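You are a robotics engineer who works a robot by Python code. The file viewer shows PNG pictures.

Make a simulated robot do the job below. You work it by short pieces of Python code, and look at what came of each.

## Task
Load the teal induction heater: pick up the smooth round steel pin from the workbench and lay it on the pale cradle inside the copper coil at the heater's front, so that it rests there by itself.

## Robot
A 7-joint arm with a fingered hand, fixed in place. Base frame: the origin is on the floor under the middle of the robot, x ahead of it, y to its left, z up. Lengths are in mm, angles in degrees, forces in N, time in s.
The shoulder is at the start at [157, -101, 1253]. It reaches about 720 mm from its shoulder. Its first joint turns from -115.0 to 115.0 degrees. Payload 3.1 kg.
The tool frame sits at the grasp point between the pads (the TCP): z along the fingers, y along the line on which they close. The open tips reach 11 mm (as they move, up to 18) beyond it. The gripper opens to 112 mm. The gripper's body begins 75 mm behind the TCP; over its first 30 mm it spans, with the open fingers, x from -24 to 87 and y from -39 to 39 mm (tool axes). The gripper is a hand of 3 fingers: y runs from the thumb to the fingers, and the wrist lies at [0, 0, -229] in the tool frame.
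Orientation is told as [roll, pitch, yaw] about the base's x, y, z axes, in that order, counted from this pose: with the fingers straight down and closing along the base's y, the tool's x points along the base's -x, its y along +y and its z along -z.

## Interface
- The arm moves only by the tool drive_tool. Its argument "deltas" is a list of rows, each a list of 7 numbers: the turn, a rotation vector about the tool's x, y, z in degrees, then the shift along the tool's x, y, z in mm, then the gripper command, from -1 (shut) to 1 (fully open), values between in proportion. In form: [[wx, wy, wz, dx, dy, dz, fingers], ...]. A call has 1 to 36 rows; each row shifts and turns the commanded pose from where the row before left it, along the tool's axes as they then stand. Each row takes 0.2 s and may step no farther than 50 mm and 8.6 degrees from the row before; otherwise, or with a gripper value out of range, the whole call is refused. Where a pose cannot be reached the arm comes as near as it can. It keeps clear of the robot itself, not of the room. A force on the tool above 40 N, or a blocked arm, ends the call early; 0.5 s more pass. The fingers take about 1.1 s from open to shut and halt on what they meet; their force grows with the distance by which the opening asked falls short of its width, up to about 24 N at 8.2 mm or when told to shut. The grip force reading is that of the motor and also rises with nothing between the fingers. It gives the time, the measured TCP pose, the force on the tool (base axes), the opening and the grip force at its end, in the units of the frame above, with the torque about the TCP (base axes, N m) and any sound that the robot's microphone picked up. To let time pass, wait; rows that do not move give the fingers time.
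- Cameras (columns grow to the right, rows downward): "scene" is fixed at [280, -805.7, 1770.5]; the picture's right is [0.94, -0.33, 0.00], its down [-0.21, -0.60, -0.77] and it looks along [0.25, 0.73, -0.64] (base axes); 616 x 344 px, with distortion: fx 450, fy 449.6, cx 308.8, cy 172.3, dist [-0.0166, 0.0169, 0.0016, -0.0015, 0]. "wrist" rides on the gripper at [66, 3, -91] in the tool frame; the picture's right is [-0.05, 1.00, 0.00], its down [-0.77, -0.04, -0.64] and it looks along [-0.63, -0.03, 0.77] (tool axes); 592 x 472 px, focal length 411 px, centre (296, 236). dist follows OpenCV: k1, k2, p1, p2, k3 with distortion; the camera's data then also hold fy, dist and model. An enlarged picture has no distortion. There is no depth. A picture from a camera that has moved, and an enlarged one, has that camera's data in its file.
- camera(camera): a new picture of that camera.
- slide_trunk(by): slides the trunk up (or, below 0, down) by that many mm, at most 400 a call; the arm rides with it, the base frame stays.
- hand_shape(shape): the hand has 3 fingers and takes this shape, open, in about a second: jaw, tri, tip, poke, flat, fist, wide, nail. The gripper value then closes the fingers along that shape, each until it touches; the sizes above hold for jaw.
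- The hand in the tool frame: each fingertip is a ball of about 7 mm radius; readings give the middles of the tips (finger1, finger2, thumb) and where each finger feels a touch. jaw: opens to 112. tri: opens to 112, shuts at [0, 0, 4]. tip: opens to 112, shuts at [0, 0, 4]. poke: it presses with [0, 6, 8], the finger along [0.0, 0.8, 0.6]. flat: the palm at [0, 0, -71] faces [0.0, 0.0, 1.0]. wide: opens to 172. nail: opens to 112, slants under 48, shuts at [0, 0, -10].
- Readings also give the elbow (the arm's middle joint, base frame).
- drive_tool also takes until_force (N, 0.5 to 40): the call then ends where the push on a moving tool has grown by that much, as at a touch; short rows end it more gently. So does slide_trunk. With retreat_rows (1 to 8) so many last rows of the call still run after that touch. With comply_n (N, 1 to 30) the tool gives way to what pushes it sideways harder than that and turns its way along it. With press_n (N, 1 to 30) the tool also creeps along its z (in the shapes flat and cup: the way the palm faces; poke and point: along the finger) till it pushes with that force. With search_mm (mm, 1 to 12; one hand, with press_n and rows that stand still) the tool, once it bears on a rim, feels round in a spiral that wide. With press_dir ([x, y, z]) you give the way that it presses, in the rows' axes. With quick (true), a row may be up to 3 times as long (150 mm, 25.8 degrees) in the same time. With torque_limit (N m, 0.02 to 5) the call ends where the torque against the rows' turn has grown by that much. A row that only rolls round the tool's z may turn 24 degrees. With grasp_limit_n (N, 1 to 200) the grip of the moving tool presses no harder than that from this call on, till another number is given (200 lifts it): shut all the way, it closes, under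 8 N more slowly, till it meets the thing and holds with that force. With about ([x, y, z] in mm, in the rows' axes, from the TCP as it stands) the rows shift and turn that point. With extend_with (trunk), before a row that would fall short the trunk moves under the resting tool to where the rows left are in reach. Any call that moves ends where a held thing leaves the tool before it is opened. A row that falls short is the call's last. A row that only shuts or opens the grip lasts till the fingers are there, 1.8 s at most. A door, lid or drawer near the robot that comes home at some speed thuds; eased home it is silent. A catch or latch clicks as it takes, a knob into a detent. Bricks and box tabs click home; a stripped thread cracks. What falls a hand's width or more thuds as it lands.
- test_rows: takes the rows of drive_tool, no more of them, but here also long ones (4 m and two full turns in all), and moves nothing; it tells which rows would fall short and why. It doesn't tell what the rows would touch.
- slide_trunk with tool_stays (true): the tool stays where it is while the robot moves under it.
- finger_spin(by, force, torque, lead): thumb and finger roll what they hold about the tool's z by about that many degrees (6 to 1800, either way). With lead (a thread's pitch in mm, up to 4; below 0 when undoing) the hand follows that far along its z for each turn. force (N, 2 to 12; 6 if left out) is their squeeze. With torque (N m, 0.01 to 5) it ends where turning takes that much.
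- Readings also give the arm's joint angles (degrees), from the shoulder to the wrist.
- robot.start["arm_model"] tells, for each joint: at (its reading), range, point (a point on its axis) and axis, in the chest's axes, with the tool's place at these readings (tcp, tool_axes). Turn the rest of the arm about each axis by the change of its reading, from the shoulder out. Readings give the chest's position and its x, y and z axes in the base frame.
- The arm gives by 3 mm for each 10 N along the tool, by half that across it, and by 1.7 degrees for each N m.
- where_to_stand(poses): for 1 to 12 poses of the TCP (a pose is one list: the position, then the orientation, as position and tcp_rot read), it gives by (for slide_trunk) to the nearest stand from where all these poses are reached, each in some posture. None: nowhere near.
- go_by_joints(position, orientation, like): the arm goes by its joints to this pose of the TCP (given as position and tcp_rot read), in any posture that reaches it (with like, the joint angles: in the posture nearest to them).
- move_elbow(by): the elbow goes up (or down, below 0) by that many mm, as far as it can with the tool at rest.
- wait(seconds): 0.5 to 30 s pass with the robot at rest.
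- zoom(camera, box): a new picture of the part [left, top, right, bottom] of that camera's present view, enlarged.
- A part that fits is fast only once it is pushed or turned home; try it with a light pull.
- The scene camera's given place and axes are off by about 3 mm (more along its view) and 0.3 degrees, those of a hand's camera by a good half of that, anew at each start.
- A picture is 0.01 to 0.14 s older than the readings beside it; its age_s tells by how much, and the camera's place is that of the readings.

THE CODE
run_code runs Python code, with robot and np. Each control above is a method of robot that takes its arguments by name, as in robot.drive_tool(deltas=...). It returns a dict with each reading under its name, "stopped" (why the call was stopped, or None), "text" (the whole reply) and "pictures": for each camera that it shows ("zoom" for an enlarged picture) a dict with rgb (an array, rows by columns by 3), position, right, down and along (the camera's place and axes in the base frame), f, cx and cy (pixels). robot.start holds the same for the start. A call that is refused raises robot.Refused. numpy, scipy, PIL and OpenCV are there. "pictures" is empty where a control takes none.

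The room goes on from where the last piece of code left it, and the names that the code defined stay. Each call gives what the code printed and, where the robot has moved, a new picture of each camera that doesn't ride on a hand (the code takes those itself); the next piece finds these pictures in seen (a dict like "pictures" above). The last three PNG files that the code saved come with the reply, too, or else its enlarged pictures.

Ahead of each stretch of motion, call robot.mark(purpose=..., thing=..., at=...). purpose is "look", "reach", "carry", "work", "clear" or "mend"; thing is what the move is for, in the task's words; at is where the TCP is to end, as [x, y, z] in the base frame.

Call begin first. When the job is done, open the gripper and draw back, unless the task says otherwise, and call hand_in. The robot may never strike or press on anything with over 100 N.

Request:
begin()

```text
The code runs in /workdir/runs/start0.
time: 0.0
position: [413.5, -77.9, 1212.7]
tcp_rot: [0.0, 0.1, -0.1]
ft_force: [-0.5, 0.2, 0.4]
moment: [0.0, -0.01, 0.02]
opening: 112.1
grip_force: 0.0
shape: jaw
fingertips: [[9.6, 62.5, 4.6], [-9.9, 61.6, 5.7], [-0.2, -63.2, 3.5]]
joint angles: [46.1, -51.3, 0.6, 114.6, 0.0, 64.8, -84.9]
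elbow: [193.5, -95.6, 1505.2]
trunk travel left (down, up): [-850.0, 140.0]
chest position: [0.7, -1.0, 1272.8]
chest axes: [[1.0, -0.0002, -0.0009], [0.0002, 1.0, -0.0001], [0.0009, 0.0001, 1.0]]
at 0 s; pictures: scene
```

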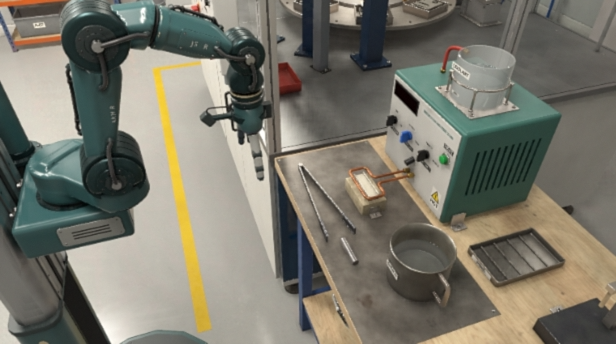

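```python
from PIL import Image
print({k:v for k,v in robot.start.items() if k not in('pictures','text')})
for k,v in robot.start['pictures'].items(): print(k,{a:b for a,b in v.items() if a!='rgb'})
z1=robot.zoom(camera='scene',box=[270,120,470,330])
Image.fromarray(z1['pictures']['zoom']['rgb']).save('z1.png')
z2=robot.zoom(camera='scene',box=[330,145,430,225])
Image.fromarray(z2['pictures']['zoom']['rgb']).save('z2.png')
w=robot.camera(camera='wrist')
Image.fromarray(w['pictures']['wrist']['rgb']).save('w.png')
print(z2['text'],{a:b for a,b in z2['pictures']['zoom'].items() if a!='rgb'})
print(w['text'],{a:b for a,b in w['pictures']['wrist'].items() if a!='rgb'})
```

```text
{'stopped': None, 'time': 0.0, 'position': [413.5, -77.9, 1212.7], 'tcp_rot': [0.0, 0.1, -0.1], 'ft_force': [-0.5, 0.2, 0.4], 'moment': [0.0, -0.01, 0.02], 'opening': 112.1, 'grip_force': 0.0, 'shape': 'jaw', 'fingertips': [[9.6, 62.5, 4.6], [-9.9, 61.6, 5.7], [-0.2, -63.2, 3.5]], 'joint angles': [46.1, -51.3, 0.6, 114.6, 0.0, 64.8, -84.9], 'elbow': [193.5, -95.6, 1505.2], 'trunk travel left (down, up)': [-850.0, 140.0], 'chest position': [0.7, -1.0, 1272.8], 'chest axes': [[1.0, -0.0002, -0.0009], [0.0002, 1.0, -0.0001], [0.0009, 0.0001, 1.0]], 'arm_model': {'at': [46.1, -51.27, 0.55, 114.61, 0.04, 64.82, -84.89], 'range': [[-112.0, 112.0], [-135.0, 135.0], [-18.0, 155.0], [2.0, 147.0], [-164.0, 164.0], [-115.0, 115.0], [-172.0, 172.0]], 'point': [[59.0, -0.1, -99.8], [156.0, -101.0, -19.8], [155.9, -101.0, 0.2], [191.3, -97.8, 235.4], [271.0, -90.5, 234.8], [410.3, -77.9, 169.3], [410.4, -77.9, 99.3]], 'axis': [[0.0009, 0.0001, -1.0], [0.0009, 0.0001, -1.0], [-0.0901, 0.9959, 0.0], [-0.0901, 0.9959, 0.0], [0.9018, 0.0816, -0.4244], [-0.0899, 0.996, 0.0005], [0.0012, 0.0007, -1.0]], 'slides': [False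, False, False, False, False, False, False], 'tcp': [410.6, -77.8, -59.4], 'tool_axes': [[-1.0, -0.0008, -0.0012], [-0.0008, 1.0, 0.0007], [0.0012, 0.0007, -1.0]]}}
scene {'position': array([ 280. , -805.7, 1770.5]), 'right': array([ 0.9444, -0.3287,  0.    ]), 'down': array([-0.2096, -0.6023, -0.7703]), 'along': array([ 0.2532,  0.7275, -0.6377]), 'f': 450.0, 'cx': 308.8, 'cy': 172.3, 'fy': 449.6, 'dist': array([-0.0166,  0.0169,  0.0016, -0.0015,  0.    ]), 'model': 'radial', 'age_s': 0.092}
wrist {'position': array([ 347.2,  -75.6, 1303.5]), 'right': array([ 4.600e-02,  9.989e-01, -5.000e-04]), 'down': array([ 0.7713, -0.0353,  0.6354]), 'along': array([ 0.6347, -0.0297, -0.7722]), 'f': 411.2, 'cx': 296.0, 'cy': 236.0, 'age_s': 0.04}
4.32 times; it has an f, cx and cy of its own {'position': array([ 280. , -805.7, 1770.5]), 'right': array([ 0.9444, -0.3287,  0.    ]), 'down': array([-0.2096, -0.6023, -0.7703]), 'along': array([ 0.2532,  0.7275, -0.6377]), 'f': 1945.1, 'cx': -0.6, 'cy': 118.4, 'age_s': 0.092}
taken {'position': array([ 347.2,  -75.6, 1303.5]), 'right': array([ 4.600e-02,  9.989e-01, -5.000e-04]), 'down': array([ 0.7713, -0.0353,  0.6354]), 'along': array([ 0.6347, -0.0297, -0.7722]), 'f': 411.2, 'cx': 296.0, 'cy': 236.0, 'age_s': 0.04}
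at 0 s; pictures: z1.png, z2.png, w.png
```

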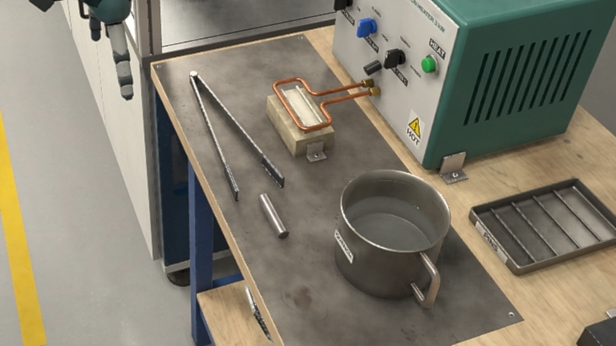

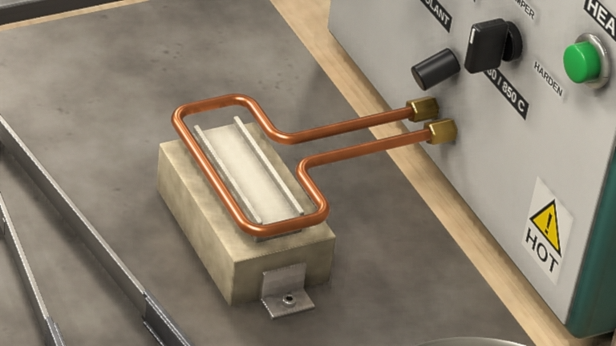

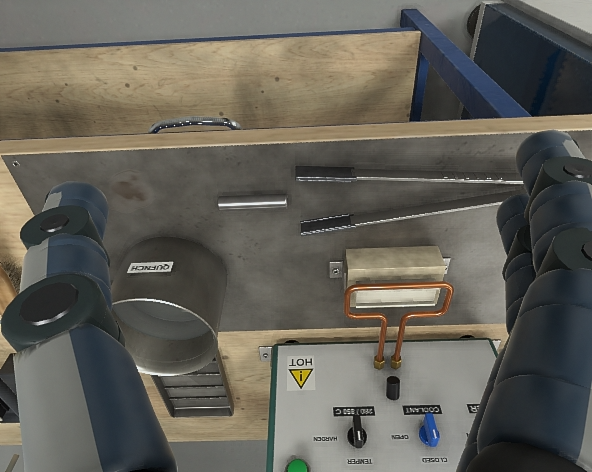

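```python
def zz(cam,box,name):
    r=robot.zoom(camera=cam,box=box)['pictures']['zoom']
    Image.fromarray(r['rgb']).save(name)
    print(name,r['rgb'].shape,{a:b for a,b in r.items() if a!='rgb'})
    return r
sp=zz('scene',[320,228,390,272],'sp.png')
wp=zz('wrist',[205,165,305,245],'wp.png')
wc=zz('wrist',[325,235,465,345],'wc.png')
```

```text
sp.png (346, 616, 3) {'position': array([ 280. , -805.7, 1770.5]), 'right': array([ 0.9444, -0.3287,  0.    ]), 'down': array([-0.2096, -0.6023, -0.7703]), 'along': array([ 0.2532,  0.7275, -0.6377]), 'f': 3539.2, 'cx': -56.2, 'cy': -438.5, 'age_s': 0.092}
wp.png (472, 592, 3) {'position': array([ 347.2,  -75.6, 1303.5]), 'right': array([ 4.600e-02,  9.989e-01, -5.000e-04]), 'down': array([ 0.7713, -0.0353,  0.6354]), 'along': array([ 0.6347, -0.0297, -0.7722]), 'f': 2426.0, 'cx': 537.9, 'cy': 418.9, 'age_s': 0.04}
wc.png (472, 592, 3) {'position': array([ 347.2,  -75.6, 1303.5]), 'right': array([ 4.600e-02,  9.989e-01, -5.000e-04]), 'down': array([ 0.7713, -0.0353,  0.6354]), 'along': array([ 0.6347, -0.0297, -0.7722]), 'f': 1738.7, 'cx': -122.6, 'cy': 7.7, 'age_s': 0.04}
at 0 s; pictures: sp.png, wp.png, wc.png
```

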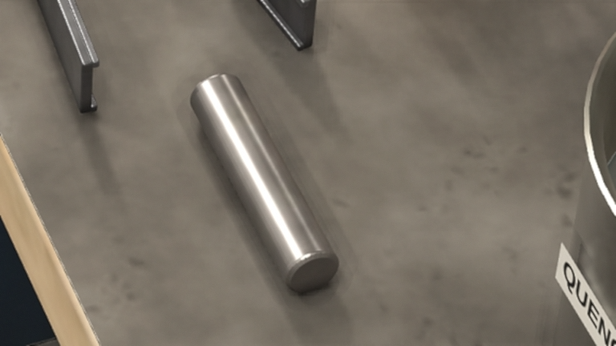

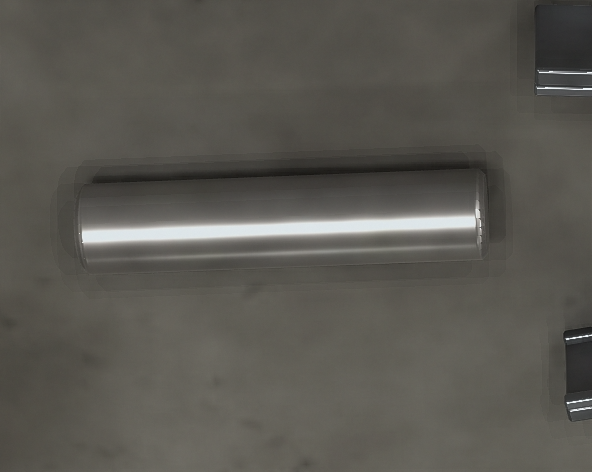

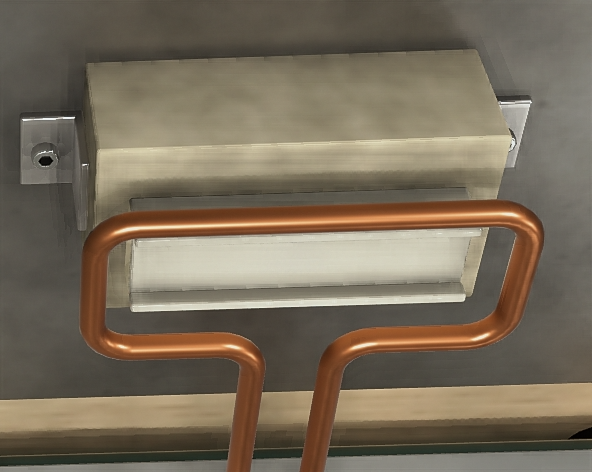

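```python
sc=zz('scene',[338,158,398,212],'sc.png')
def ray(p,u,v):
    d=p['along']+p['right']*(u-p['cx'])/p['f']+p['down']*(v-p['cy'])/p['f']
    return np.array(p['position'],float),d/np.linalg.norm(d)
def tri(*obs):
    A=np.zeros((3,3));b=np.zeros(3);R=[ray(*o) for o in obs]
    for o,d in R:
        M=np.eye(3)-np.outer(d,d);A+=M;b+=M@o
    x=np.linalg.solve(A,b)
    return x.round(1),[round(float(np.linalg.norm(np.cross(x-o,d))),1) for o,d in R]
def onz(p,u,v,z):
    o,d=ray(p,u,v);return (o+d*(z-o[2])/d[2]).round(1)
def proj(p,x):
    d=np.array(x)-p['position'];z=d@p['along']
    return np.array([p['cx']+p['f']*(d@p['right'])/z,p['cy']+p['f']*(d@p['down'])/z])
print('pin near end',tri((sp,313,272),(wp,80,227)))
print('pin far end',tri((sp,215,93),(wp,485,214)))
sc0=z2['pictures']['zoom']
print('block top near-left',tri((sc0,233,262),(wc,97,150)))
print('block top far-left',tri((sc0,159,143),(wc,509,135)))
print('block bottom near-left',tri((sc0,231,305),(wc,87,63)))
print('bolt',tri((sc0,289,298),(wc,45,158)))
```

```text
sc.png (346, 616, 3) {'position': array([ 280. , -805.7, 1770.5]), 'right': array([ 0.9444, -0.3287,  0.    ]), 'down': array([-0.2096, -0.6023, -0.7703]), 'along': array([ 0.2532,  0.7275, -0.6377]), 'f': 2881.2, 'cx': -71.6, 'cy': 91.8, 'age_s': 0.092}
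pin near end (array([ 619.3, -180.1,  905.3]), [1.2, 1.2])
pin far end (array([620.7, -99.6, 902.8]), [2.0, 2.0])
block top near-left (array([704.9, -28.7, 934.3]), [2.3, 2.3])
block top far-left (array([705.3,  91.3, 934.2]), [1.7, 1.7])
block bottom near-left (array([707.2, -27.5, 894. ]), [1.6, 1.6])
bolt (array([740.5, -40.7, 901.7]), [1.6, 1.6])
at 0 s; pictures: sc.png
```

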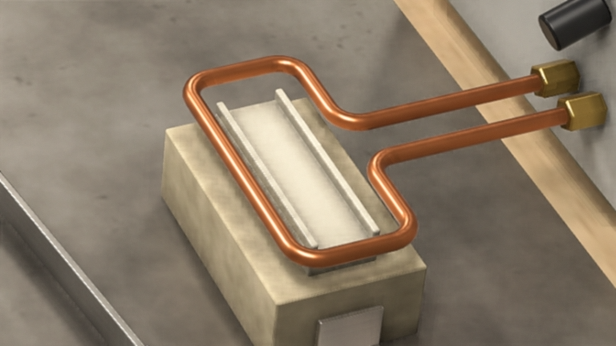

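```python
sc2=zz('scene',[350,165,390,200],'sc2.png')
wc2=zz('wrist',[340,272,400,325],'wc2.png')
wc3=zz('wrist',[400,272,460,325],'wc3.png')
print('far rail -y',tri((sc,377,231),(wc,132,308)))
print('far rail +y',tri((sc,280,90),(wc,465,297)))
print('near rail -y',tri((sc,316,244),(wc,134,237)))
print('near rail +y',tri((sc,221,103),(wc,480,230)))
print('coil corner -x -y',tri((sc,301,256),(wc,105,233)))
print('coil corner -x +y',tri((sc,194,85),(wc,525,219)))
print('coil corner +x -y',tri((sc,407,232),(wc,100,339)))
print('coil corner +x +y',tri((sc,292,64),(wc,494,330)))
print('nut',tri((sc,583,111),(w['pictures']['wrist'],379,363)))
```

```text
sc2.png (346, 616, 3) {'position': array([ 280. , -805.7, 1770.5]), 'right': array([ 0.9444, -0.3287,  0.    ]), 'down': array([-0.2096, -0.6023, -0.7703]), 'along': array([ 0.2532,  0.7275, -0.6377]), 'f': 4448.6, 'cx': -297.7, 'cy': 72.1, 'age_s': 0.092}
wc2.png (472, 592, 3) {'position': array([ 347.2,  -75.6, 1303.5]), 'right': array([ 4.600e-02,  9.989e-01, -5.000e-04]), 'down': array([ 0.7713, -0.0353,  0.6354]), 'along': array([ 0.6347, -0.0297, -0.7722]), 'f': 3661.8, 'cx': -363.0, 'cy': -320.6, 'age_s': 0.04}
wc3.png (472, 592, 3) {'position': array([ 347.2,  -75.6, 1303.5]), 'right': array([ 4.600e-02,  9.989e-01, -5.000e-04]), 'down': array([ 0.7713, -0.0353,  0.6354]), 'along': array([ 0.6347, -0.0297, -0.7722]), 'f': 3661.8, 'cx': -897.4, 'cy': -320.6, 'age_s': 0.04}
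far rail -y (array([755.4, -18.1, 951.8]), [2.2, 2.2])
far rail +y (array([756.6,  82.6, 950.2]), [2.3, 2.3])
near rail -y (array([726.6, -18.1, 951.2]), [0.7, 0.7])
near rail +y (array([727.7,  82.4, 950.2]), [1.9, 1.9])
coil corner -x -y (array([714.9, -28.3, 958.4]), [2.0, 2.0])
coil corner -x +y (array([718.6,  92.4, 955.1]), [1.8, 1.8])
coil corner +x -y (array([763.8, -27.9, 956.7]), [1.9, 1.9])
coil corner +x +y (array([766. ,  91.5, 955.7]), [2.2, 2.2])
nut (array([873.2,  19.3, 956.9]), [3.0, 3.0])
at 0 s; pictures: sc2.png, wc2.png, wc3.png
```

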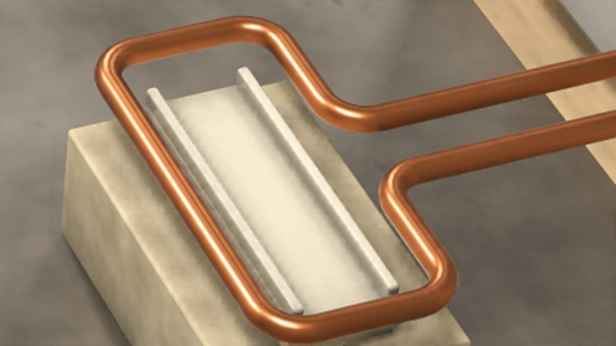

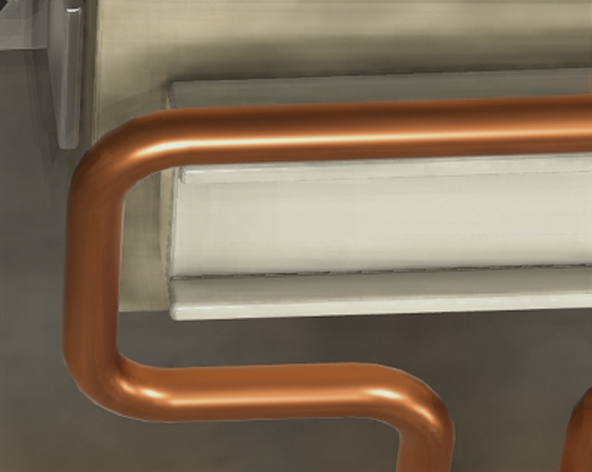

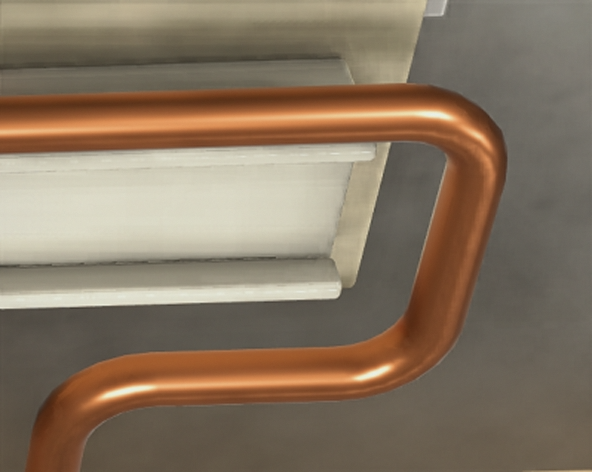

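```python
h=zz('scene',[195,85,295,190],'h.png')
h2=zz('wrist',[440,110,592,330],'h2.png')
h3=zz('wrist',[0,160,160,380],'h3.png')
```

```text
h.png (346, 616, 3) {'position': array([ 280. , -805.7, 1770.5]), 'right': array([ 0.9444, -0.3287,  0.    ]), 'down': array([-0.2096, -0.6023, -0.7703]), 'along': array([ 0.2532,  0.7275, -0.6377]), 'f': 1481.7, 'cx': 518.1, 'cy': 288.2, 'age_s': 0.092}
h2.png (472, 592, 3) {'position': array([ 347.2,  -75.6, 1303.5]), 'right': array([ 4.600e-02,  9.989e-01, -5.000e-04]), 'down': array([ 0.7713, -0.0353,  0.6354]), 'along': array([ 0.6347, -0.0297, -0.7722]), 'f': 882.2, 'cx': -43.1, 'cy': 270.3, 'age_s': 0.04}
h3.png (472, 592, 3) {'position': array([ 347.2,  -75.6, 1303.5]), 'right': array([ 4.600e-02,  9.989e-01, -5.000e-04]), 'down': array([ 0.7713, -0.0353,  0.6354]), 'along': array([ 0.6347, -0.0297, -0.7722]), 'f': 882.2, 'cx': 635.1, 'cy': 163.1, 'age_s': 0.04}
at 0 s; pictures: h.png, h2.png, h3.png
```

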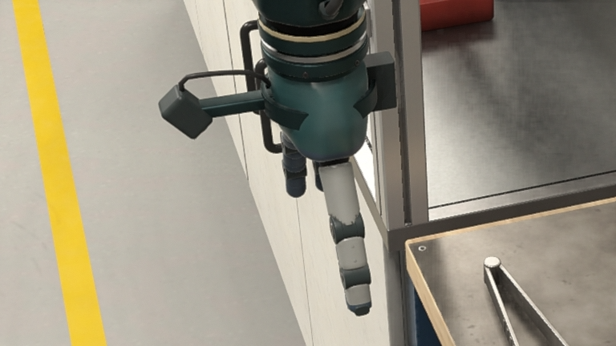

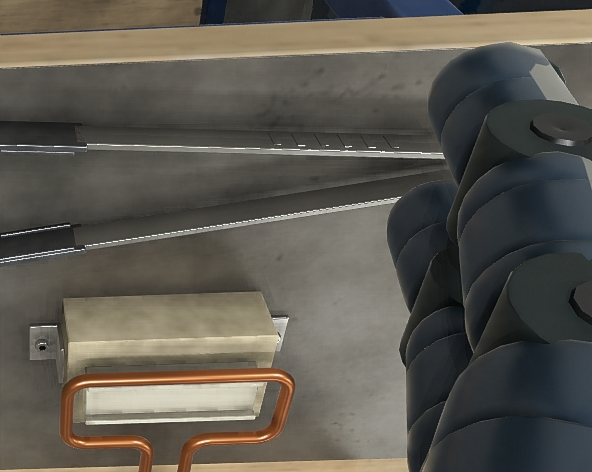

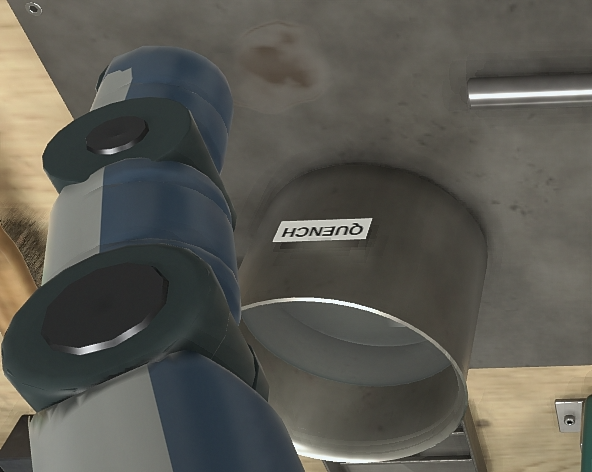

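```python
S=robot.start['pictures']['scene'];W0=w['pictures']['wrist']
Z1=z1['pictures']['zoom']
print('pot rim centre',tri((Z1,395,211),(W0,163,337)))
zr=tri((Z1,395,211),(W0,163,337))[0][2]
for u,v in [(341,205),(395,170),(450,220),(397,253),(360,240)]: print(onz(Z1,u,v,zr))
print('tong tips',tri((sp,87,66),(wp,538,85)),tri((sp,90,108),(wp,537,8)),tri((sp,303,45),(wp,566,332)))
for p in [(620,-140,905),(741,32,955)]:
    print(robot.where_to_stand(poses=[list(p)+[0,0,0]])['text'])
```

```text
pot rim centre (array([ 745.6, -255.8,  996.4]), [3.3, 3.3])
[ 677.5 -224.7  996.4]
[ 781.8 -190.7  996.4]
[ 804.  -296.8  996.4]
[ 708.3 -321.5  996.4]
[ 673.3 -287.1  996.4]
tong tips (array([581. , -87.4, 918.2]), [2.8, 2.8]) (array([581. , -86.9, 894.7]), [0.3, 0.3]) (array([658.1, -84.5, 895.5]), [0.8, 0.8])
by: None
by: None
at 0 s; pictures: scene
```

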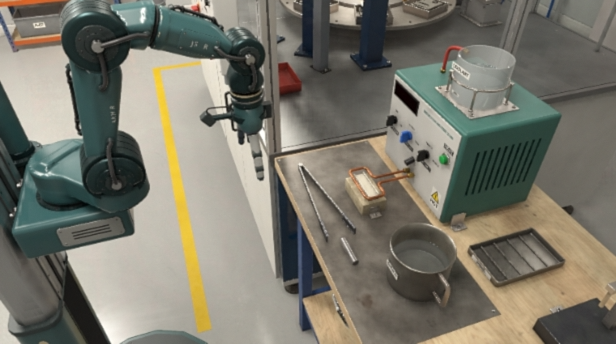

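```python
for pitch in [0,-5,-10,-15,-20,-25,-30,-35,-40,-45,-50,-60]:
    a=robot.where_to_stand(poses=[[620,-140,905,0,pitch,0]])
    b=robot.where_to_stand(poses=[[741,32,955,0,pitch,0]])
    c=robot.where_to_stand(poses=[[620,-140,905,0,pitch,0],[620,-140,1000,0,pitch,0],[741,32,955,0,pitch,0],[741,32,1010,0,pitch,0]])
    print(pitch,a['text'],'|',b['text'],'|',c['text'])
```

```text
0 by: None | by: None | by: None
-5 by: -100.0 | by: None | by: None
-10 by: -100.0 | by: None | by: None
-15 by: -100.0 | by: None | by: None
-20 by: -100.0 | by: None | by: None
-25 by: -100.0 | by: None | by: None
-30 by: 0.0 | by: None | by: None
-35 by: 0.0 | by: None | by: None
-40 by: 0.0 | by: -100.0 | by: -100.0
-45 by: 0.0 | by: -100.0 | by: -100.0
-50 by: 0.0 | by: -100.0 | by: -100.0
-60 by: 0.0 | by: -200.0 | by: -100.0
at 0 s; pictures: scene
```

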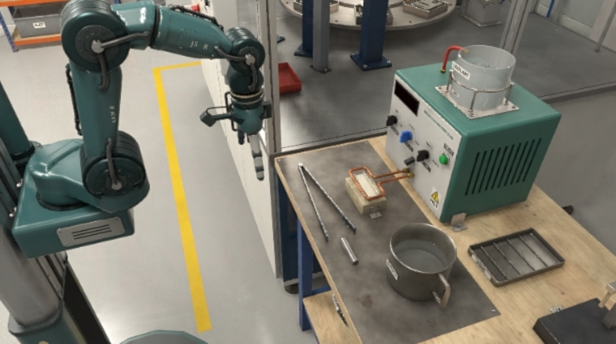

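```python
from scipy.spatial.transform import Rotation as Rot
R0=np.diag([-1.,1,-1])
def Rof(rpy): return Rot.from_euler('xyz',rpy,degrees=True).as_matrix()@R0
def rows_between(p0,Ra,p1,Rb,n,g):
    p0=np.array(p0,float);p1=np.array(p1,float)
    rv=Rot.from_matrix(Ra.T@Rb).as_rotvec()
    rows=[];R=Ra.copy()
    for i in range(n):
        d=R.T@((p1-p0)/n)
        rows.append(list(np.degrees(rv/n))+list(d)+[g])
        R=R@Rot.from_rotvec(rv/n).as_matrix()
    return [[float(x) for x in r] for r in rows]
P0=robot.start['position'];RA=Rof(robot.start['tcp_rot'])
for pitch in [-10,-20,-25,-30,-35,-40]:
    r=rows_between(P0,RA,[741,32,957],Rof([0,pitch,0]),12,1)
    print(pitch,robot.test_rows(deltas=r)['text'])
for pitch in [0,-10,-20,-30]:
    r=rows_between(P0,RA,[620,-140,905],Rof([0,pitch,0]),12,1)
    print('pin',pitch,robot.test_rows(deltas=r)['text'])
```

```text
-10 would fall short: row 11, 12 (row 11: the arm can't take that pose from this posture; short by 16.0 mm and 0.0 degrees; no clear posture reaches the last pose from here; it does with the tool turned by [0.0, -15.0, 0.0] degrees about the base axes; with extend_with the robot looks for a place from which the rows are in reach)
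fingertips at the last pose, as now bent (base frame): [[730.0, 95.0, 951.0], [750.0, 95.0, 955.0], [740.0, -30.0, 954.0]]
-20 would fall short: row 12 (row 12: the arm can't take that pose from this posture; short by 6.0 mm and 0.0 degrees; the last pose is in reach with the trunk moved by -50.0 mm; with extend_with the robot looks for a place from which the rows are in reach)
fingertips at the last pose, as now bent (base frame): [[731.0, 95.0, 950.0], [750.0, 95.0, 957.0], [741.0, -30.0, 954.0]]
-25 every row is in reach
fingertips at the last pose, as now bent (base frame): [[732.0, 95.0, 949.0], [750.0, 95.0, 958.0], [741.0, -30.0, 954.0]]
-30 every row is in reach
fingertips at the last pose, as now bent (base frame): [[733.0, 95.0, 949.0], [751.0, 95.0, 959.0], [742.0, -30.0, 955.0]]
-35 every row is in reach
fingertips at the last pose, as now bent (base frame): [[734.0, 95.0, 948.0], [750.0, 95.0, 960.0], [742.0, -30.0, 955.0]]
-40 every row is in reach
fingertips at the last pose, as now bent (base frame): [[735.0, 95.0, 948.0], [750.0, 95.0, 961.0], [742.0, -30.0, 955.0]]
pin 0 every row is in reach
fingertips at the last pose, as now bent (base frame): [[609.0, -77.0, 901.0], [629.0, -77.0, 901.0], [619.0, -202.0, 902.0]]
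pin -10 every row is in reach
fingertips at the last pose, as now bent (base frame): [[610.0, -77.0, 899.0], [629.0, -77.0, 903.0], [620.0, -202.0, 902.0]]
pin -20 every row is in reach
fingertips at the last pose, as now bent (base frame): [[611.0, -77.0, 898.0], [630.0, -77.0, 904.0], [620.0, -202.0, 902.0]]
pin -30 every row is in reach
fingertips at the last pose, as now bent (base frame): [[613.0, -77.0, 897.0], [630.0, -77.0, 907.0], [621.0, -202.0, 902.0]]
at 0 s; pictures: scene
```

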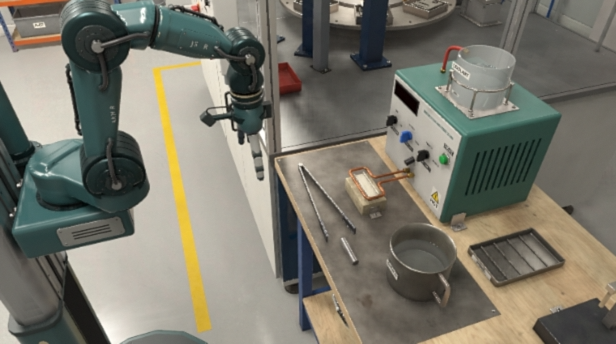

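```python
robot.mark(purpose='reach',thing='steel pin',at=[620,-140,908])
r=robot.hand_shape(shape='tip')
print(r['text'])
w1=robot.camera(camera='wrist')['pictures']['wrist']
Image.fromarray(w1['rgb']).save('w1.png')
```

```text
time: 0.9
position: [413.5, -78.0, 1212.8]
tcp_rot: [0.0, 0.2, -0.1]
ft_force: [0.8, 0.0, -0.7]
moment: [0.01, -0.02, -0.02]
opening: 112.1
grip_force: 0.0
shape: tip
fingertips: [[9.6, 62.5, 4.6], [-9.9, 61.6, 5.7], [-0.2, -63.2, 3.5]]
joint angles: [46.1, -51.2, 0.6, 114.6, 0.0, 64.9, -84.9]
elbow: [193.5, -95.6, 1505.2]
trunk travel left (down, up): [-850.0, 140.0]
chest position: [0.7, -1.0, 1272.8]
chest axes: [[1.0, 0.0, -0.0009], [0.0, 1.0, -0.0001], [0.0009, 0.0001, 1.0]]
at 1 s; pictures: scene, w1.png
```

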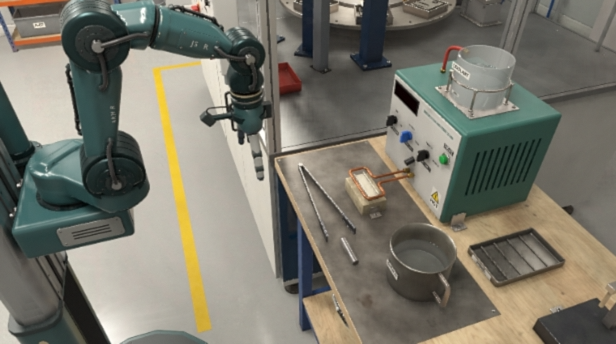

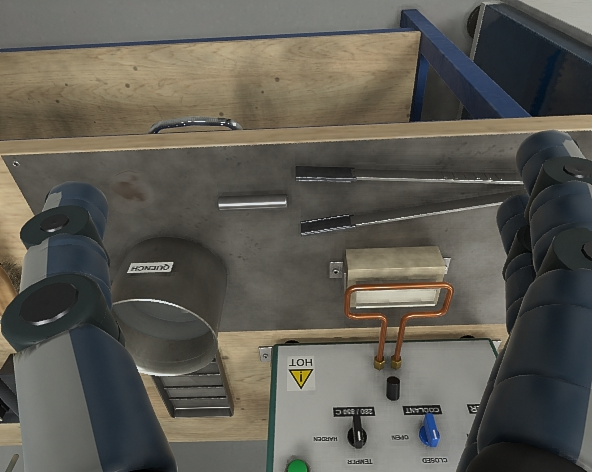

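```python
print(onz(wp,80,227,904),onz(wp,485,214,904))
from scipy.spatial.transform import Slerp
state={'p':np.array(r['position'],float),'R':Rof(r['tcp_rot'])}
def rows_from(poses,gs,p=None,R=None):
    p=state['p'].copy() if p is None else np.array(p,float); R=state['R'].copy() if R is None else R
    rows=[]
    for (q,Q),g in zip(poses,gs):
        rv=np.degrees(Rot.from_matrix(R.T@Q).as_rotvec()); d=R.T@(np.array(q)-p)
        rows.append([float(x) for x in list(rv)+list(d)+[g]]); p=np.array(q,float);R=Q
    return rows
def bez(ctrl,t):
    c=[np.array(x,float) for x in ctrl]
    while len(c)>1: c=[a*(1-t)+b*t for a,b in zip(c[:-1],c[1:])]
    return c[0]
def path(ctrl,Rb,n):
    ctrl=[state['p']]+list(ctrl)
    ts=np.linspace(0,1,400);P=np.array([bez(ctrl,t) for t in ts]);s=np.r_[0,np.cumsum(np.linalg.norm(np.diff(P,axis=0),axis=1))]
    sl=Slerp([0,1],Rot.from_matrix([state['R'],Rb]));out=[]
    for i in range(1,n+1):
        u=i/n;e=0.75*(3*u*u-2*u**3)+0.25*u
        out.append((bez(ctrl,np.interp(e*s[-1],s,ts)),sl(min(e,1)).as_matrix()))
    return out
def drive(poses,gs,**kw):
    rows=rows_from(poses,gs)
    r=robot.drive_tool(deltas=rows,**kw)
    state['p']=np.array(r['position'],float);state['R']=Rof(r['tcp_rot'])
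    print(r['text']);return r
def gval(op): return op/112*2-1
Rg=Rof([0,-10,-0.8])
pre=np.array([620,-140,904])-Rg[:,2]*(8+50)
ps=path([pre-Rg[:,2]*110,pre],Rg,12)
gs=list(np.linspace(1,gval(98),12))
t=robot.test_rows(deltas=rows_from(ps,gs));print(t['text'])
if 'every row' in t['text']:
    robot.mark(purpose='reach',thing='steel pin',at=[float(x) for x in pre])
    r=drive(ps,gs)
    w2=robot.camera(camera='wrist')['pictures']['wrist']
    Image.fromarray(w2['rgb']).save('w2.png');print(pre,{a:b for a,b in w2.items() if a!='rgb'})
```

```text
[ 621.7 -180.3  904. ] [622.2 -99.1 904. ]
every row is in reach
fingertips at the last pose, as now bent (base frame): [[601.0, -77.0, 955.0], [621.0, -77.0, 959.0], [609.0, -202.0, 958.0]]
time: 4.5
position: [608.8, -140.1, 963.8]
tcp_rot: [0.1, -10.0, -0.6]
ft_force: [-0.1, -0.1, 0.1]
moment: [0.01, -0.04, 0.02]
opening: 96.8
grip_force: 0.1
shape: tip
fingertips: [[10.0, 55.6, 4.0], [-10.2, 55.9, 4.2], [-0.6, -56.9, 3.0]]
joint angles: [37.7, -29.8, 65.3, 74.5, 2.6, 30.2, -99.5]
elbow: [394.4, -118.3, 1339.6]
joints allow a turn about the tool's z of: [290.0, -80.0]
trunk travel left (down, up): [-850.0, 140.0]
chest position: [2.4, -0.3, 1272.9]
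chest axes: [[1.0, 0.0, -0.0019], [0.0, 1.0, 0.0001], [0.0019, -0.0001, 1.0]]
[ 609.92938743 -139.85937858  961.11884967] {'position': array([ 529.1, -137.9, 1041.7]), 'right': array([0.054 , 0.9985, 0.0086]), 'down': array([ 0.6481, -0.0417,  0.7603]), 'along': array([ 0.7595, -0.0355, -0.6495]), 'f': 411.2, 'cx': 296.0, 'cy': 236.0, 'age_s': 0.053}
at 4 s; pictures: scene, w2.png
```

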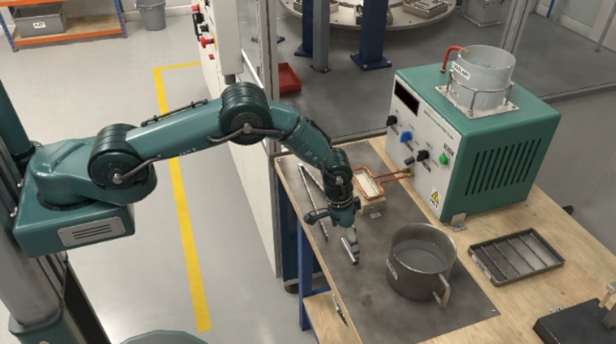

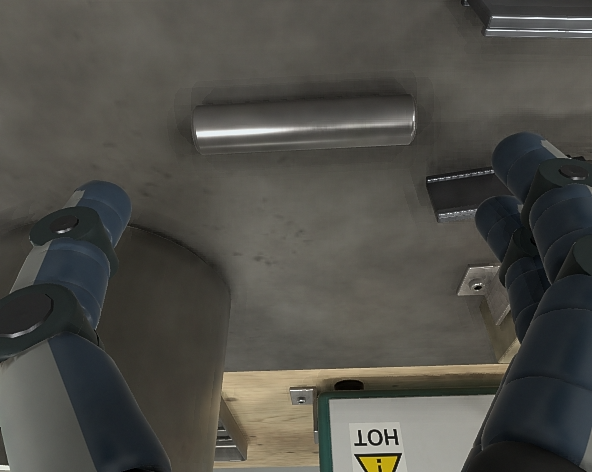

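```python
pa=zz('wrist',[170,85,270,165],'pa.png')
pb=zz('wrist',[340,80,440,160],'pb.png')
sh=zz('scene',[300,190,390,275],'sh.png')
```

```text
pa.png (472, 592, 3) {'position': array([ 529.1, -137.9, 1041.7]), 'right': array([0.054 , 0.9985, 0.0086]), 'down': array([ 0.6481, -0.0417,  0.7603]), 'along': array([ 0.7595, -0.0355, -0.6495]), 'f': 2426.0, 'cx': 744.4, 'cy': 890.9, 'age_s': 0.053}
pb.png (472, 592, 3) {'position': array([ 529.1, -137.9, 1041.7]), 'right': array([0.054 , 0.9985, 0.0086]), 'down': array([ 0.6481, -0.0417,  0.7603]), 'along': array([ 0.7595, -0.0355, -0.6495]), 'f': 2426.0, 'cx': -258.6, 'cy': 920.4, 'age_s': 0.053}
sh.png (346, 616, 3) {'position': array([ 280. , -805.7, 1770.5]), 'right': array([ 0.9444, -0.3287,  0.    ]), 'down': array([-0.2096, -0.6023, -0.7703]), 'along': array([ 0.2532,  0.7275, -0.6377]), 'f': 1832.0, 'cx': 160.1, 'cy': -72.1, 'age_s': 0.072}
at 4 s; pictures: pa.png, pb.png, sh.png
```

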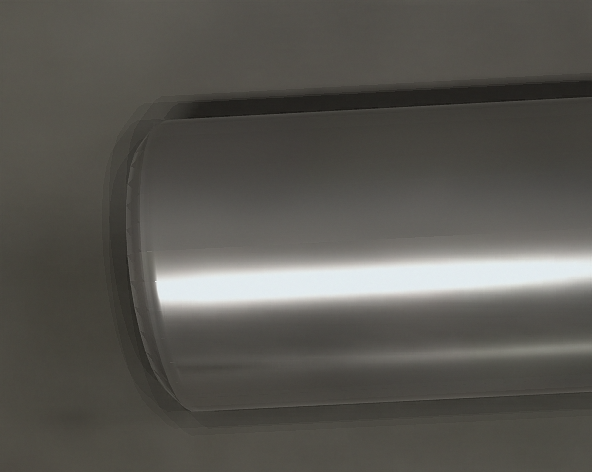

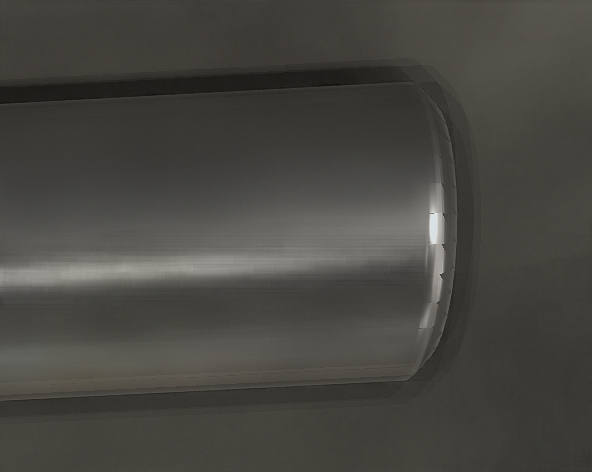

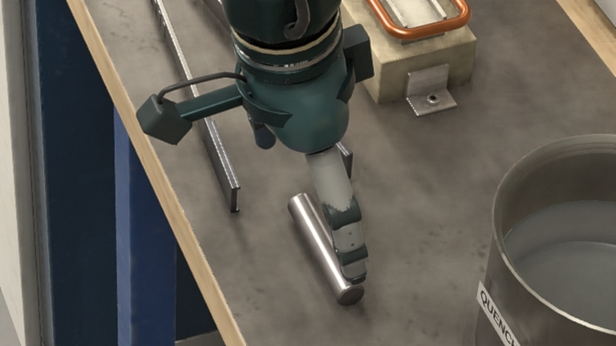

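```python
from scipy.optimize import least_squares
sil=[(pa,165,120,1),(pa,590,97,1),(pa,195,411,1),(pa,590,391,1),(pb,0,103,1),(pb,415,83,1),(pb,0,400,1),(pb,405,380,1),
(wp,90,183,.6),(wp,478,169,.6),(wp,95,272,.6),(wp,478,260,.6),(sp,193,105,.25),(sp,287,282,.25),(sp,238,80,.25),(sp,335,258,.25)]
ends=[(pa,158,267,-1,1),(pb,427,232,1,1),(wp,81,227,-1,.6),(wp,484,214,1,.6),(sp,313,272,-1,.2)]
def res(x):
    c=x[:3];a=np.array([-np.sin(x[3]),np.cos(x[3]),0]);rr,L=x[4:6];o_=[]
    for p,u,v,wt in sil:
        o,d=ray(p,u,v);n=np.cross(d,a);n/=np.linalg.norm(n);o_.append(wt*(abs((c-o)@n)-rr))
    for p,u,v,s,wt in ends:
        o,d=ray(p,u,v);o_+=list(wt*np.cross(c+a*s*L/2-o,d))
    return np.array(o_)
f=least_squares(res,[620,-140,904,0,9,80]);print(f.x,np.degrees(f.x[3]));print(res(f.x).round(2))
for z in (902,904,906,908): print(z,onz(pa,158,267,z),onz(pb,427,232,z),onz(wp,81,227,z),onz(wp,484,214,z))
print('tongs',tri((wp,537,8),(w2,484,34)),tri((wp,566,332),(w2,427,178)))
print('bolt',tri((wc,45,158),(w2,477,286)),tri((sc0,289,298),(w2,477,286)))
# check camera calibration against fingertips
for ft in r['fingertips']:
    X=state['p']+state['R']@np.array(ft);print(X.round(1),proj(w2,X).round(1))
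```

```text
[ 6.17899491e+02 -1.38822919e+02  9.11619588e+02 -1.74577825e-03
  8.86712301e+00  7.98010312e+01] -0.10002572541078383
[-0.32 -0.26  0.39  0.32 -0.14 -0.23  0.27  0.23  0.49  0.45 -0.65 -0.45
  0.43  0.41 -0.71 -0.73 -0.03 -0.24  0.05 -0.   -0.17 -0.05  0.32  0.67
  0.04  0.06  0.49  0.01 -1.02  0.34 -0.16]
902 [ 624.7 -181.8  902. ] [624.8 -96.  902. ] [ 623.1 -180.6  902. ] [623.6 -99.4 902. ]
904 [ 623.3 -181.2  904. ] [623.4 -96.6 904. ] [ 621.7 -180.1  904. ] [622.2 -99.3 904. ]
906 [ 622.  -180.5  906. ] [622.  -97.2 906. ] [ 620.3 -179.5  906. ] [620.8 -99.1 906. ]
908 [ 620.6 -179.9  908. ] [620.7 -97.8 908. ] [ 618.9 -179.   908. ] [619.5 -99.  908. ]
tongs (array([580.3, -84.8, 911.6]), [7.7, 7.7]) (array([655.2, -84.4, 901.8]), [0.8, 0.8])
bolt (array([737.9, -40.8, 907.2]), [0.6, 0.6]) (array([737.8, -42.9, 906. ]), [2.3, 2.3])
[600.2 -84.4 958.2] [514.7 160.2]
[620.1 -84.3 961.5] [495.  221.6]
[ 609.3 -197.   960.9] [ 98.9 211.1]
at 4 s; pictures: none, as the robot has not moved
```

```python
Rg=Rof([0,-10,-0.1])
G=np.array([619,-139.2,911.3])-Rg[:,2]*7.5
robot.mark(purpose='reach',thing='steel pin',at=[float(x) for x in G])
ps=path([G],Rg,6)
r=drive(ps,[gval(98)]*6)
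print(G)
w3=robot.camera(camera='wrist')['pictures']['wrist']
Image.fromarray(w3['rgb']).save('w3.png')
sh=zz('scene',[315,215,385,280],'sh.png')
```

```text
time: 6.0
position: [618.5, -138.6, 917.6]
tcp_rot: [0.2, -10.0, -0.6]
ft_force: [-0.1, 0.4, -0.4]
moment: [0.02, -0.03, -0.01]
opening: 96.8
grip_force: 0.1
shape: tip
fingertips: [[10.0, 55.6, 4.0], [-10.2, 55.9, 4.2], [-0.6, -56.9, 3.0]]
joint angles: [34.5, -26.1, 75.6, 65.4, 3.0, 29.0, -100.4]
elbow: [408.7, -114.8, 1300.9]
joints allow a turn about the tool's z of: [290.0, -70.0]
trunk travel left (down, up): [-850.0, 140.0]
chest position: [2.6, -0.2, 1272.9]
chest axes: [[1.0, 0.0, -0.0021], [0.0, 1.0, 0.0], [0.0021, 0.0, 1.0]]
[ 617.69764065 -139.19772695  918.68605815]
sh.png (346, 616, 3) {'position': array([ 280. , -805.7, 1770.5]), 'right': array([ 0.9444, -0.3287,  0.    ]), 'down': array([-0.2096, -0.6023, -0.7703]), 'along': array([ 0.2532,  0.7275, -0.6377]), 'f': 2396.2, 'cx': 88.2, 'cy': -227.8, 'age_s': 0.101}
at 6 s; pictures: scene, w3.png, sh.png
```

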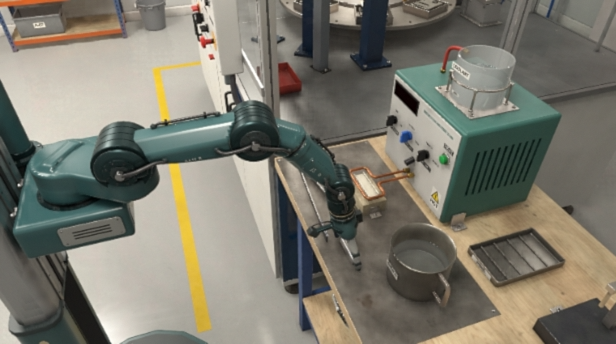

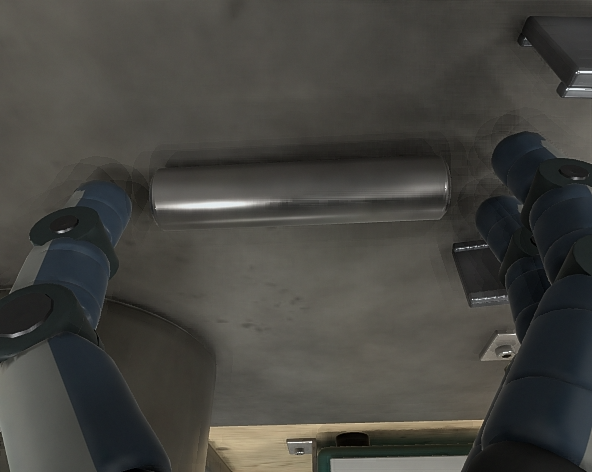

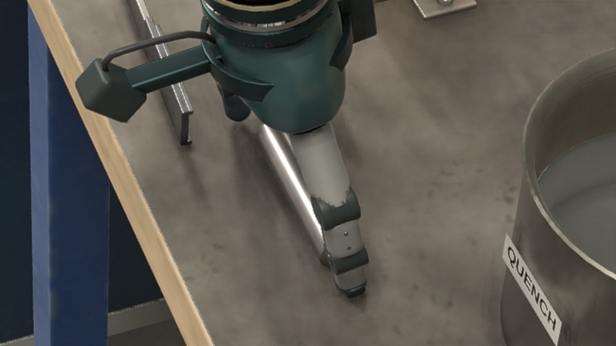

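```python
pc=zz('wrist',[60,135,210,255],'pc.png')
pd=zz('wrist',[400,120,550,240],'pd.png')
```

```text
pc.png (472, 592, 3) {'position': array([ 538.3, -134.8,  994.4]), 'right': array([0.0545, 0.9985, 0.0101]), 'down': array([ 0.6483, -0.0431,  0.7602]), 'along': array([ 0.7594, -0.0349, -0.6496]), 'f': 1617.3, 'cx': 929.3, 'cy': 397.3, 'age_s': 0.049}
pd.png (472, 592, 3) {'position': array([ 538.3, -134.8,  994.4]), 'right': array([0.0545, 0.9985, 0.0101]), 'down': array([ 0.6483, -0.0431,  0.7602]), 'along': array([ 0.7594, -0.0349, -0.6496]), 'f': 1617.3, 'cx': -408.1, 'cy': 456.3, 'age_s': 0.049}
at 6 s; pictures: pc.png, pd.png
```

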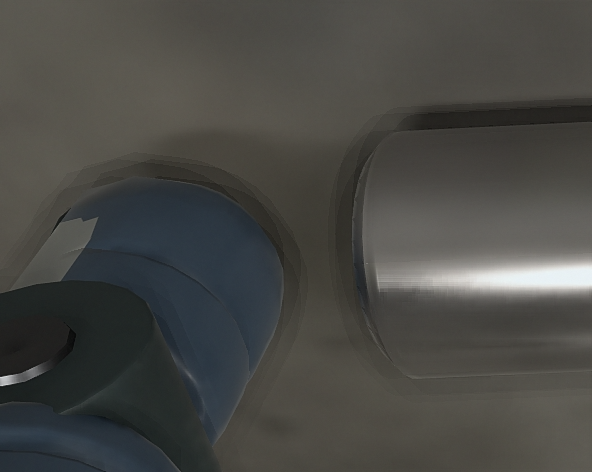

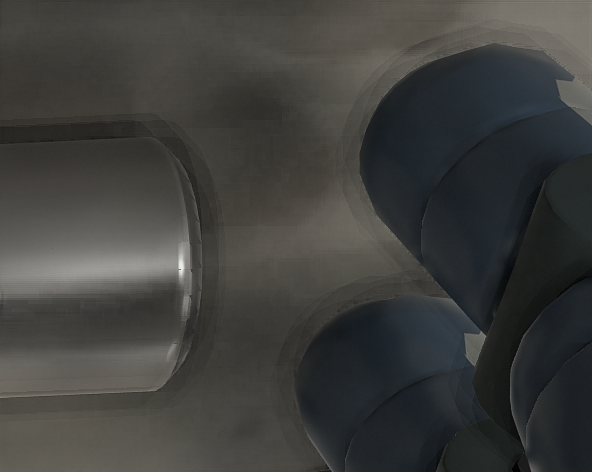

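```python
sil0=sil;ends0=ends
sil=[s for s in sil0 if s[0] is not sp]+[(pc,395,132,1),(pc,590,121,1),(pc,415,377,1),(pc,590,371,1),(pd,0,143,1),(pd,152,137,1),(pd,0,397,1),(pd,158,390,1)]
ends=[e for e in ends0 if e[0] is not sp]+[(pc,381,255,-1,1),(pd,170,264,1,1)]
f=least_squares(res,[618,-139,911,0,9,80]);print(f.x,np.degrees(f.x[3]));print(res(f.x).round(2))
print('in tool',state['R'].T@(f.x[:3]-state['p']))
for ft in r['fingertips']:
    X=state['p']+state['R']@np.array(ft);print(X.round(1),proj(pc,X).round(1),proj(pd,X).round(1))
```

```text
[ 6.19528597e+02 -1.38427891e+02  9.09208051e+02 -7.69408170e-04
  9.01408325e+00  8.12035818e+01] -0.044083840849074706
[-0.29 -0.26  0.4   0.35 -0.15 -0.27  0.32  0.29  0.43  0.36 -0.71 -0.47
 -0.01  0.1  -0.17 -0.05  0.13  0.03 -0.09 -0.1  -0.39 -0.23 -0.2  -0.3
 -0.22 -0.27  0.16  0.67 -0.07 -0.56  0.46 -0.41  0.33  0.18  0.22  0.6
  0.05  0.59]
in tool [0.44610662 0.15339944 8.44333453]
[609.9 -82.9 912.1] [1766.9  117. ] [429.5 176. ]
[629.8 -82.8 915.4] [1692.   357.3] [354.6 416.3]
[ 619.1 -195.5  914.6] [129.6 316.9] [-1207.8   375.9]
at 6 s; pictures: none, as the robot has not moved
```

```python
robot.mark(purpose='reach',thing='steel pin',at=[float(x) for x in state['p']+state['R']@np.array([-1.2,-2.2,0.4])])
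r=robot.drive_tool(deltas=[[0,0,0,-1.2,-2.2,0.4,gval(93)],[0,0,0,0,0,0,gval(86)],[0,0,0,0,0,0,-1]],grasp_limit_n=14)
state['p']=np.array(r['position'],float);state['R']=Rof(r['tcp_rot'])
print(r['text'])
w4=robot.camera(camera='wrist')['pictures']['wrist']
Image.fromarray(w4['rgb']).save('w4.png')
pe=zz('wrist',[80,135,230,255],'pe.png')
pf=zz('wrist',[380,120,530,240],'pf.png')
```

```text
time: 7.6
position: [620.0, -140.7, 916.5]
tcp_rot: [0.2, -10.0, -0.6]
ft_force: [0.5, 0.6, 0.4]
mean force: [-0.26, 0.1, 0.26]
moment: [0.03, 0.0, -0.02]
opening: 75.7
grip_force: 14.2
shape: tip
fingertips: [[9.3, 43.3, 5.3], [-10.3, 43.8, 4.4], [0.4, -46.0, 4.5]]
touch: [[10.2, 39.1, 4.7], [-7.1, 38.5, 4.6], [0.3, -41.9, 3.3]]
joint angles: [34.4, -25.7, 76.2, 64.4, 3.0, 29.5, -100.8]
elbow: [408.0, -115.3, 1297.3]
joints allow a turn about the tool's z of: [290.0, -70.0]
trunk travel left (down, up): [-850.0, 140.0]
chest position: [2.7, -0.3, 1272.9]
chest axes: [[1.0, 0.0, -0.0022], [0.0, 1.0, 0.0001], [0.0022, -0.0001, 1.0]]
pe.png (472, 592, 3) {'position': array([ 539.2, -137.5,  993.3]), 'right': array([0.0534, 0.9985, 0.0091]), 'down': array([ 0.6482, -0.0416,  0.7603]), 'along': array([ 0.7596, -0.0347, -0.6494]), 'f': 1617.3, 'cx': 850.6, 'cy': 397.3, 'age_s': 0.044}
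pf.png (472, 592, 3) {'position': array([ 539.2, -137.5,  993.3]), 'right': array([0.0534, 0.9985, 0.0091]), 'down': array([ 0.6482, -0.0416,  0.7603]), 'along': array([ 0.7596, -0.0347, -0.6494]), 'f': 1617.3, 'cx': -329.4, 'cy': 456.3, 'age_s': 0.044}
at 8 s; pictures: scene, w4.png, pe.png, pf.png
```

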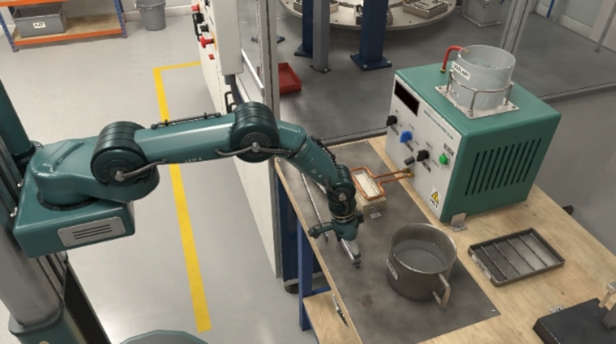

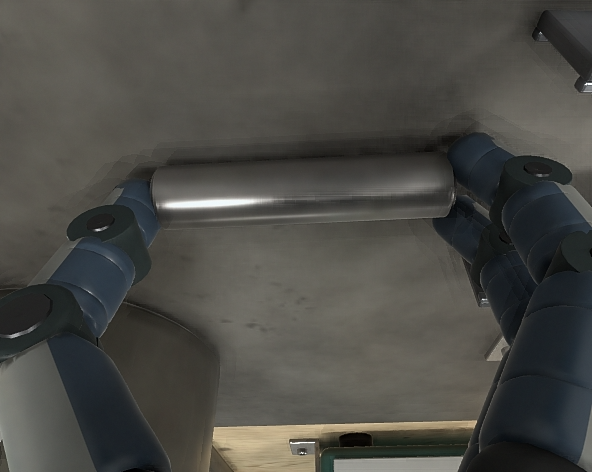

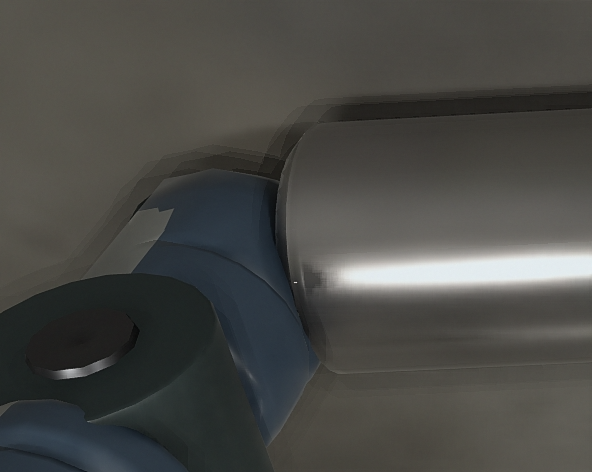

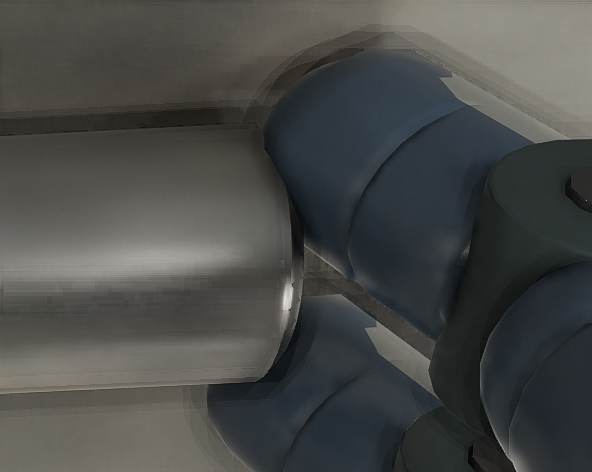

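```python
print('bolt',tri((wc,45,158),(w2,477,286),(w3,505,351)))
bolt=tri((wc,45,158),(w2,477,286),(w3,505,351))[0]+np.array([0,-2.5,0])
print('scene residuals px (full-res)',(proj(sp,[619.5,-181,909.2])-[313,272])/sp['f']*450,(proj(sc0,bolt)-[289,298])/sc0['f']*450)
off=((proj(sp,[619.5,-181,909.2])-[313,272])/sp['f']+(proj(sc0,bolt)-[289,298])/sc0['f'])/2
def S_(p,u,v): return (p,u+off[0]*p['f'],v+off[1]*p['f'])
print('far rail -y',tri(S_(sc,377,231),(wc,132,308)))
print('far rail +y',tri(S_(sc,280,90),(wc,465,297)))
print('near rail -y',tri(S_(sc,316,244),(wc,134,237)))
print('near rail +y',tri(S_(sc,221,103),(wc,480,230)))
print('coil',tri(S_(sc,301,256),(wc,105,233)),tri(S_(sc,292,64),(wc,494,330)))
Rp=Rof([0,-25,-0.3])
H=np.array([737,30,1002.])
ps=path([state['p']+[0,0,85],[665,-80,1020],[730,22,1030],H],Rp,16)
ps2=ps+[(H-[0,0,k*10],Rp) for k in range(1,5)]
print(robot.test_rows(deltas=rows_from(ps2,[-1]*len(ps2)))['text'])
for p_,_ in ps: print(p_.round(0))
```

```text
bolt (array([738.8, -40.2, 905.9]), [0.3, 1.1, 1.0])
scene residuals px (full-res) [ 0.66578001 -1.11993428] [ 0.17024305 -0.95948394]
far rail -y (array([756.2, -17.5, 952.9]), [0.7, 0.7])
far rail +y (array([757.7,  83.4, 951.2]), [0.7, 0.7])
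near rail -y (array([727.2, -17.5, 952.4]), [0.8, 0.8])
near rail +y (array([728.7,  83.2, 951.2]), [0.3, 0.3])
coil (array([715.6, -27.8, 959.7]), [0.5, 0.5]) (array([767.2,  92.4, 956.6]), [0.6, 0.6])
every row is in reach
fingertips at the last pose, as now bent (base frame): [[728.0, 76.0, 953.0], [747.0, 76.0, 961.0], [737.0, -14.0, 958.0]]
[ 620. -141.  923.]
[ 621. -140.  933.]
[ 623. -137.  947.]
[ 627. -132.  962.]
[ 633. -122.  977.]
[ 643. -109.  990.]
[ 654.  -93. 1000.]
[ 666.  -75. 1008.]
[ 678.  -57. 1013.]
[ 691.  -39. 1016.]
[ 702.  -21. 1017.]
[ 713.   -5. 1017.]
[ 722.    8. 1015.]
[ 730.   20. 1012.]
[ 735.   27. 1007.]
[ 737.   30. 1002.]
at 8 s; pictures: scene
```

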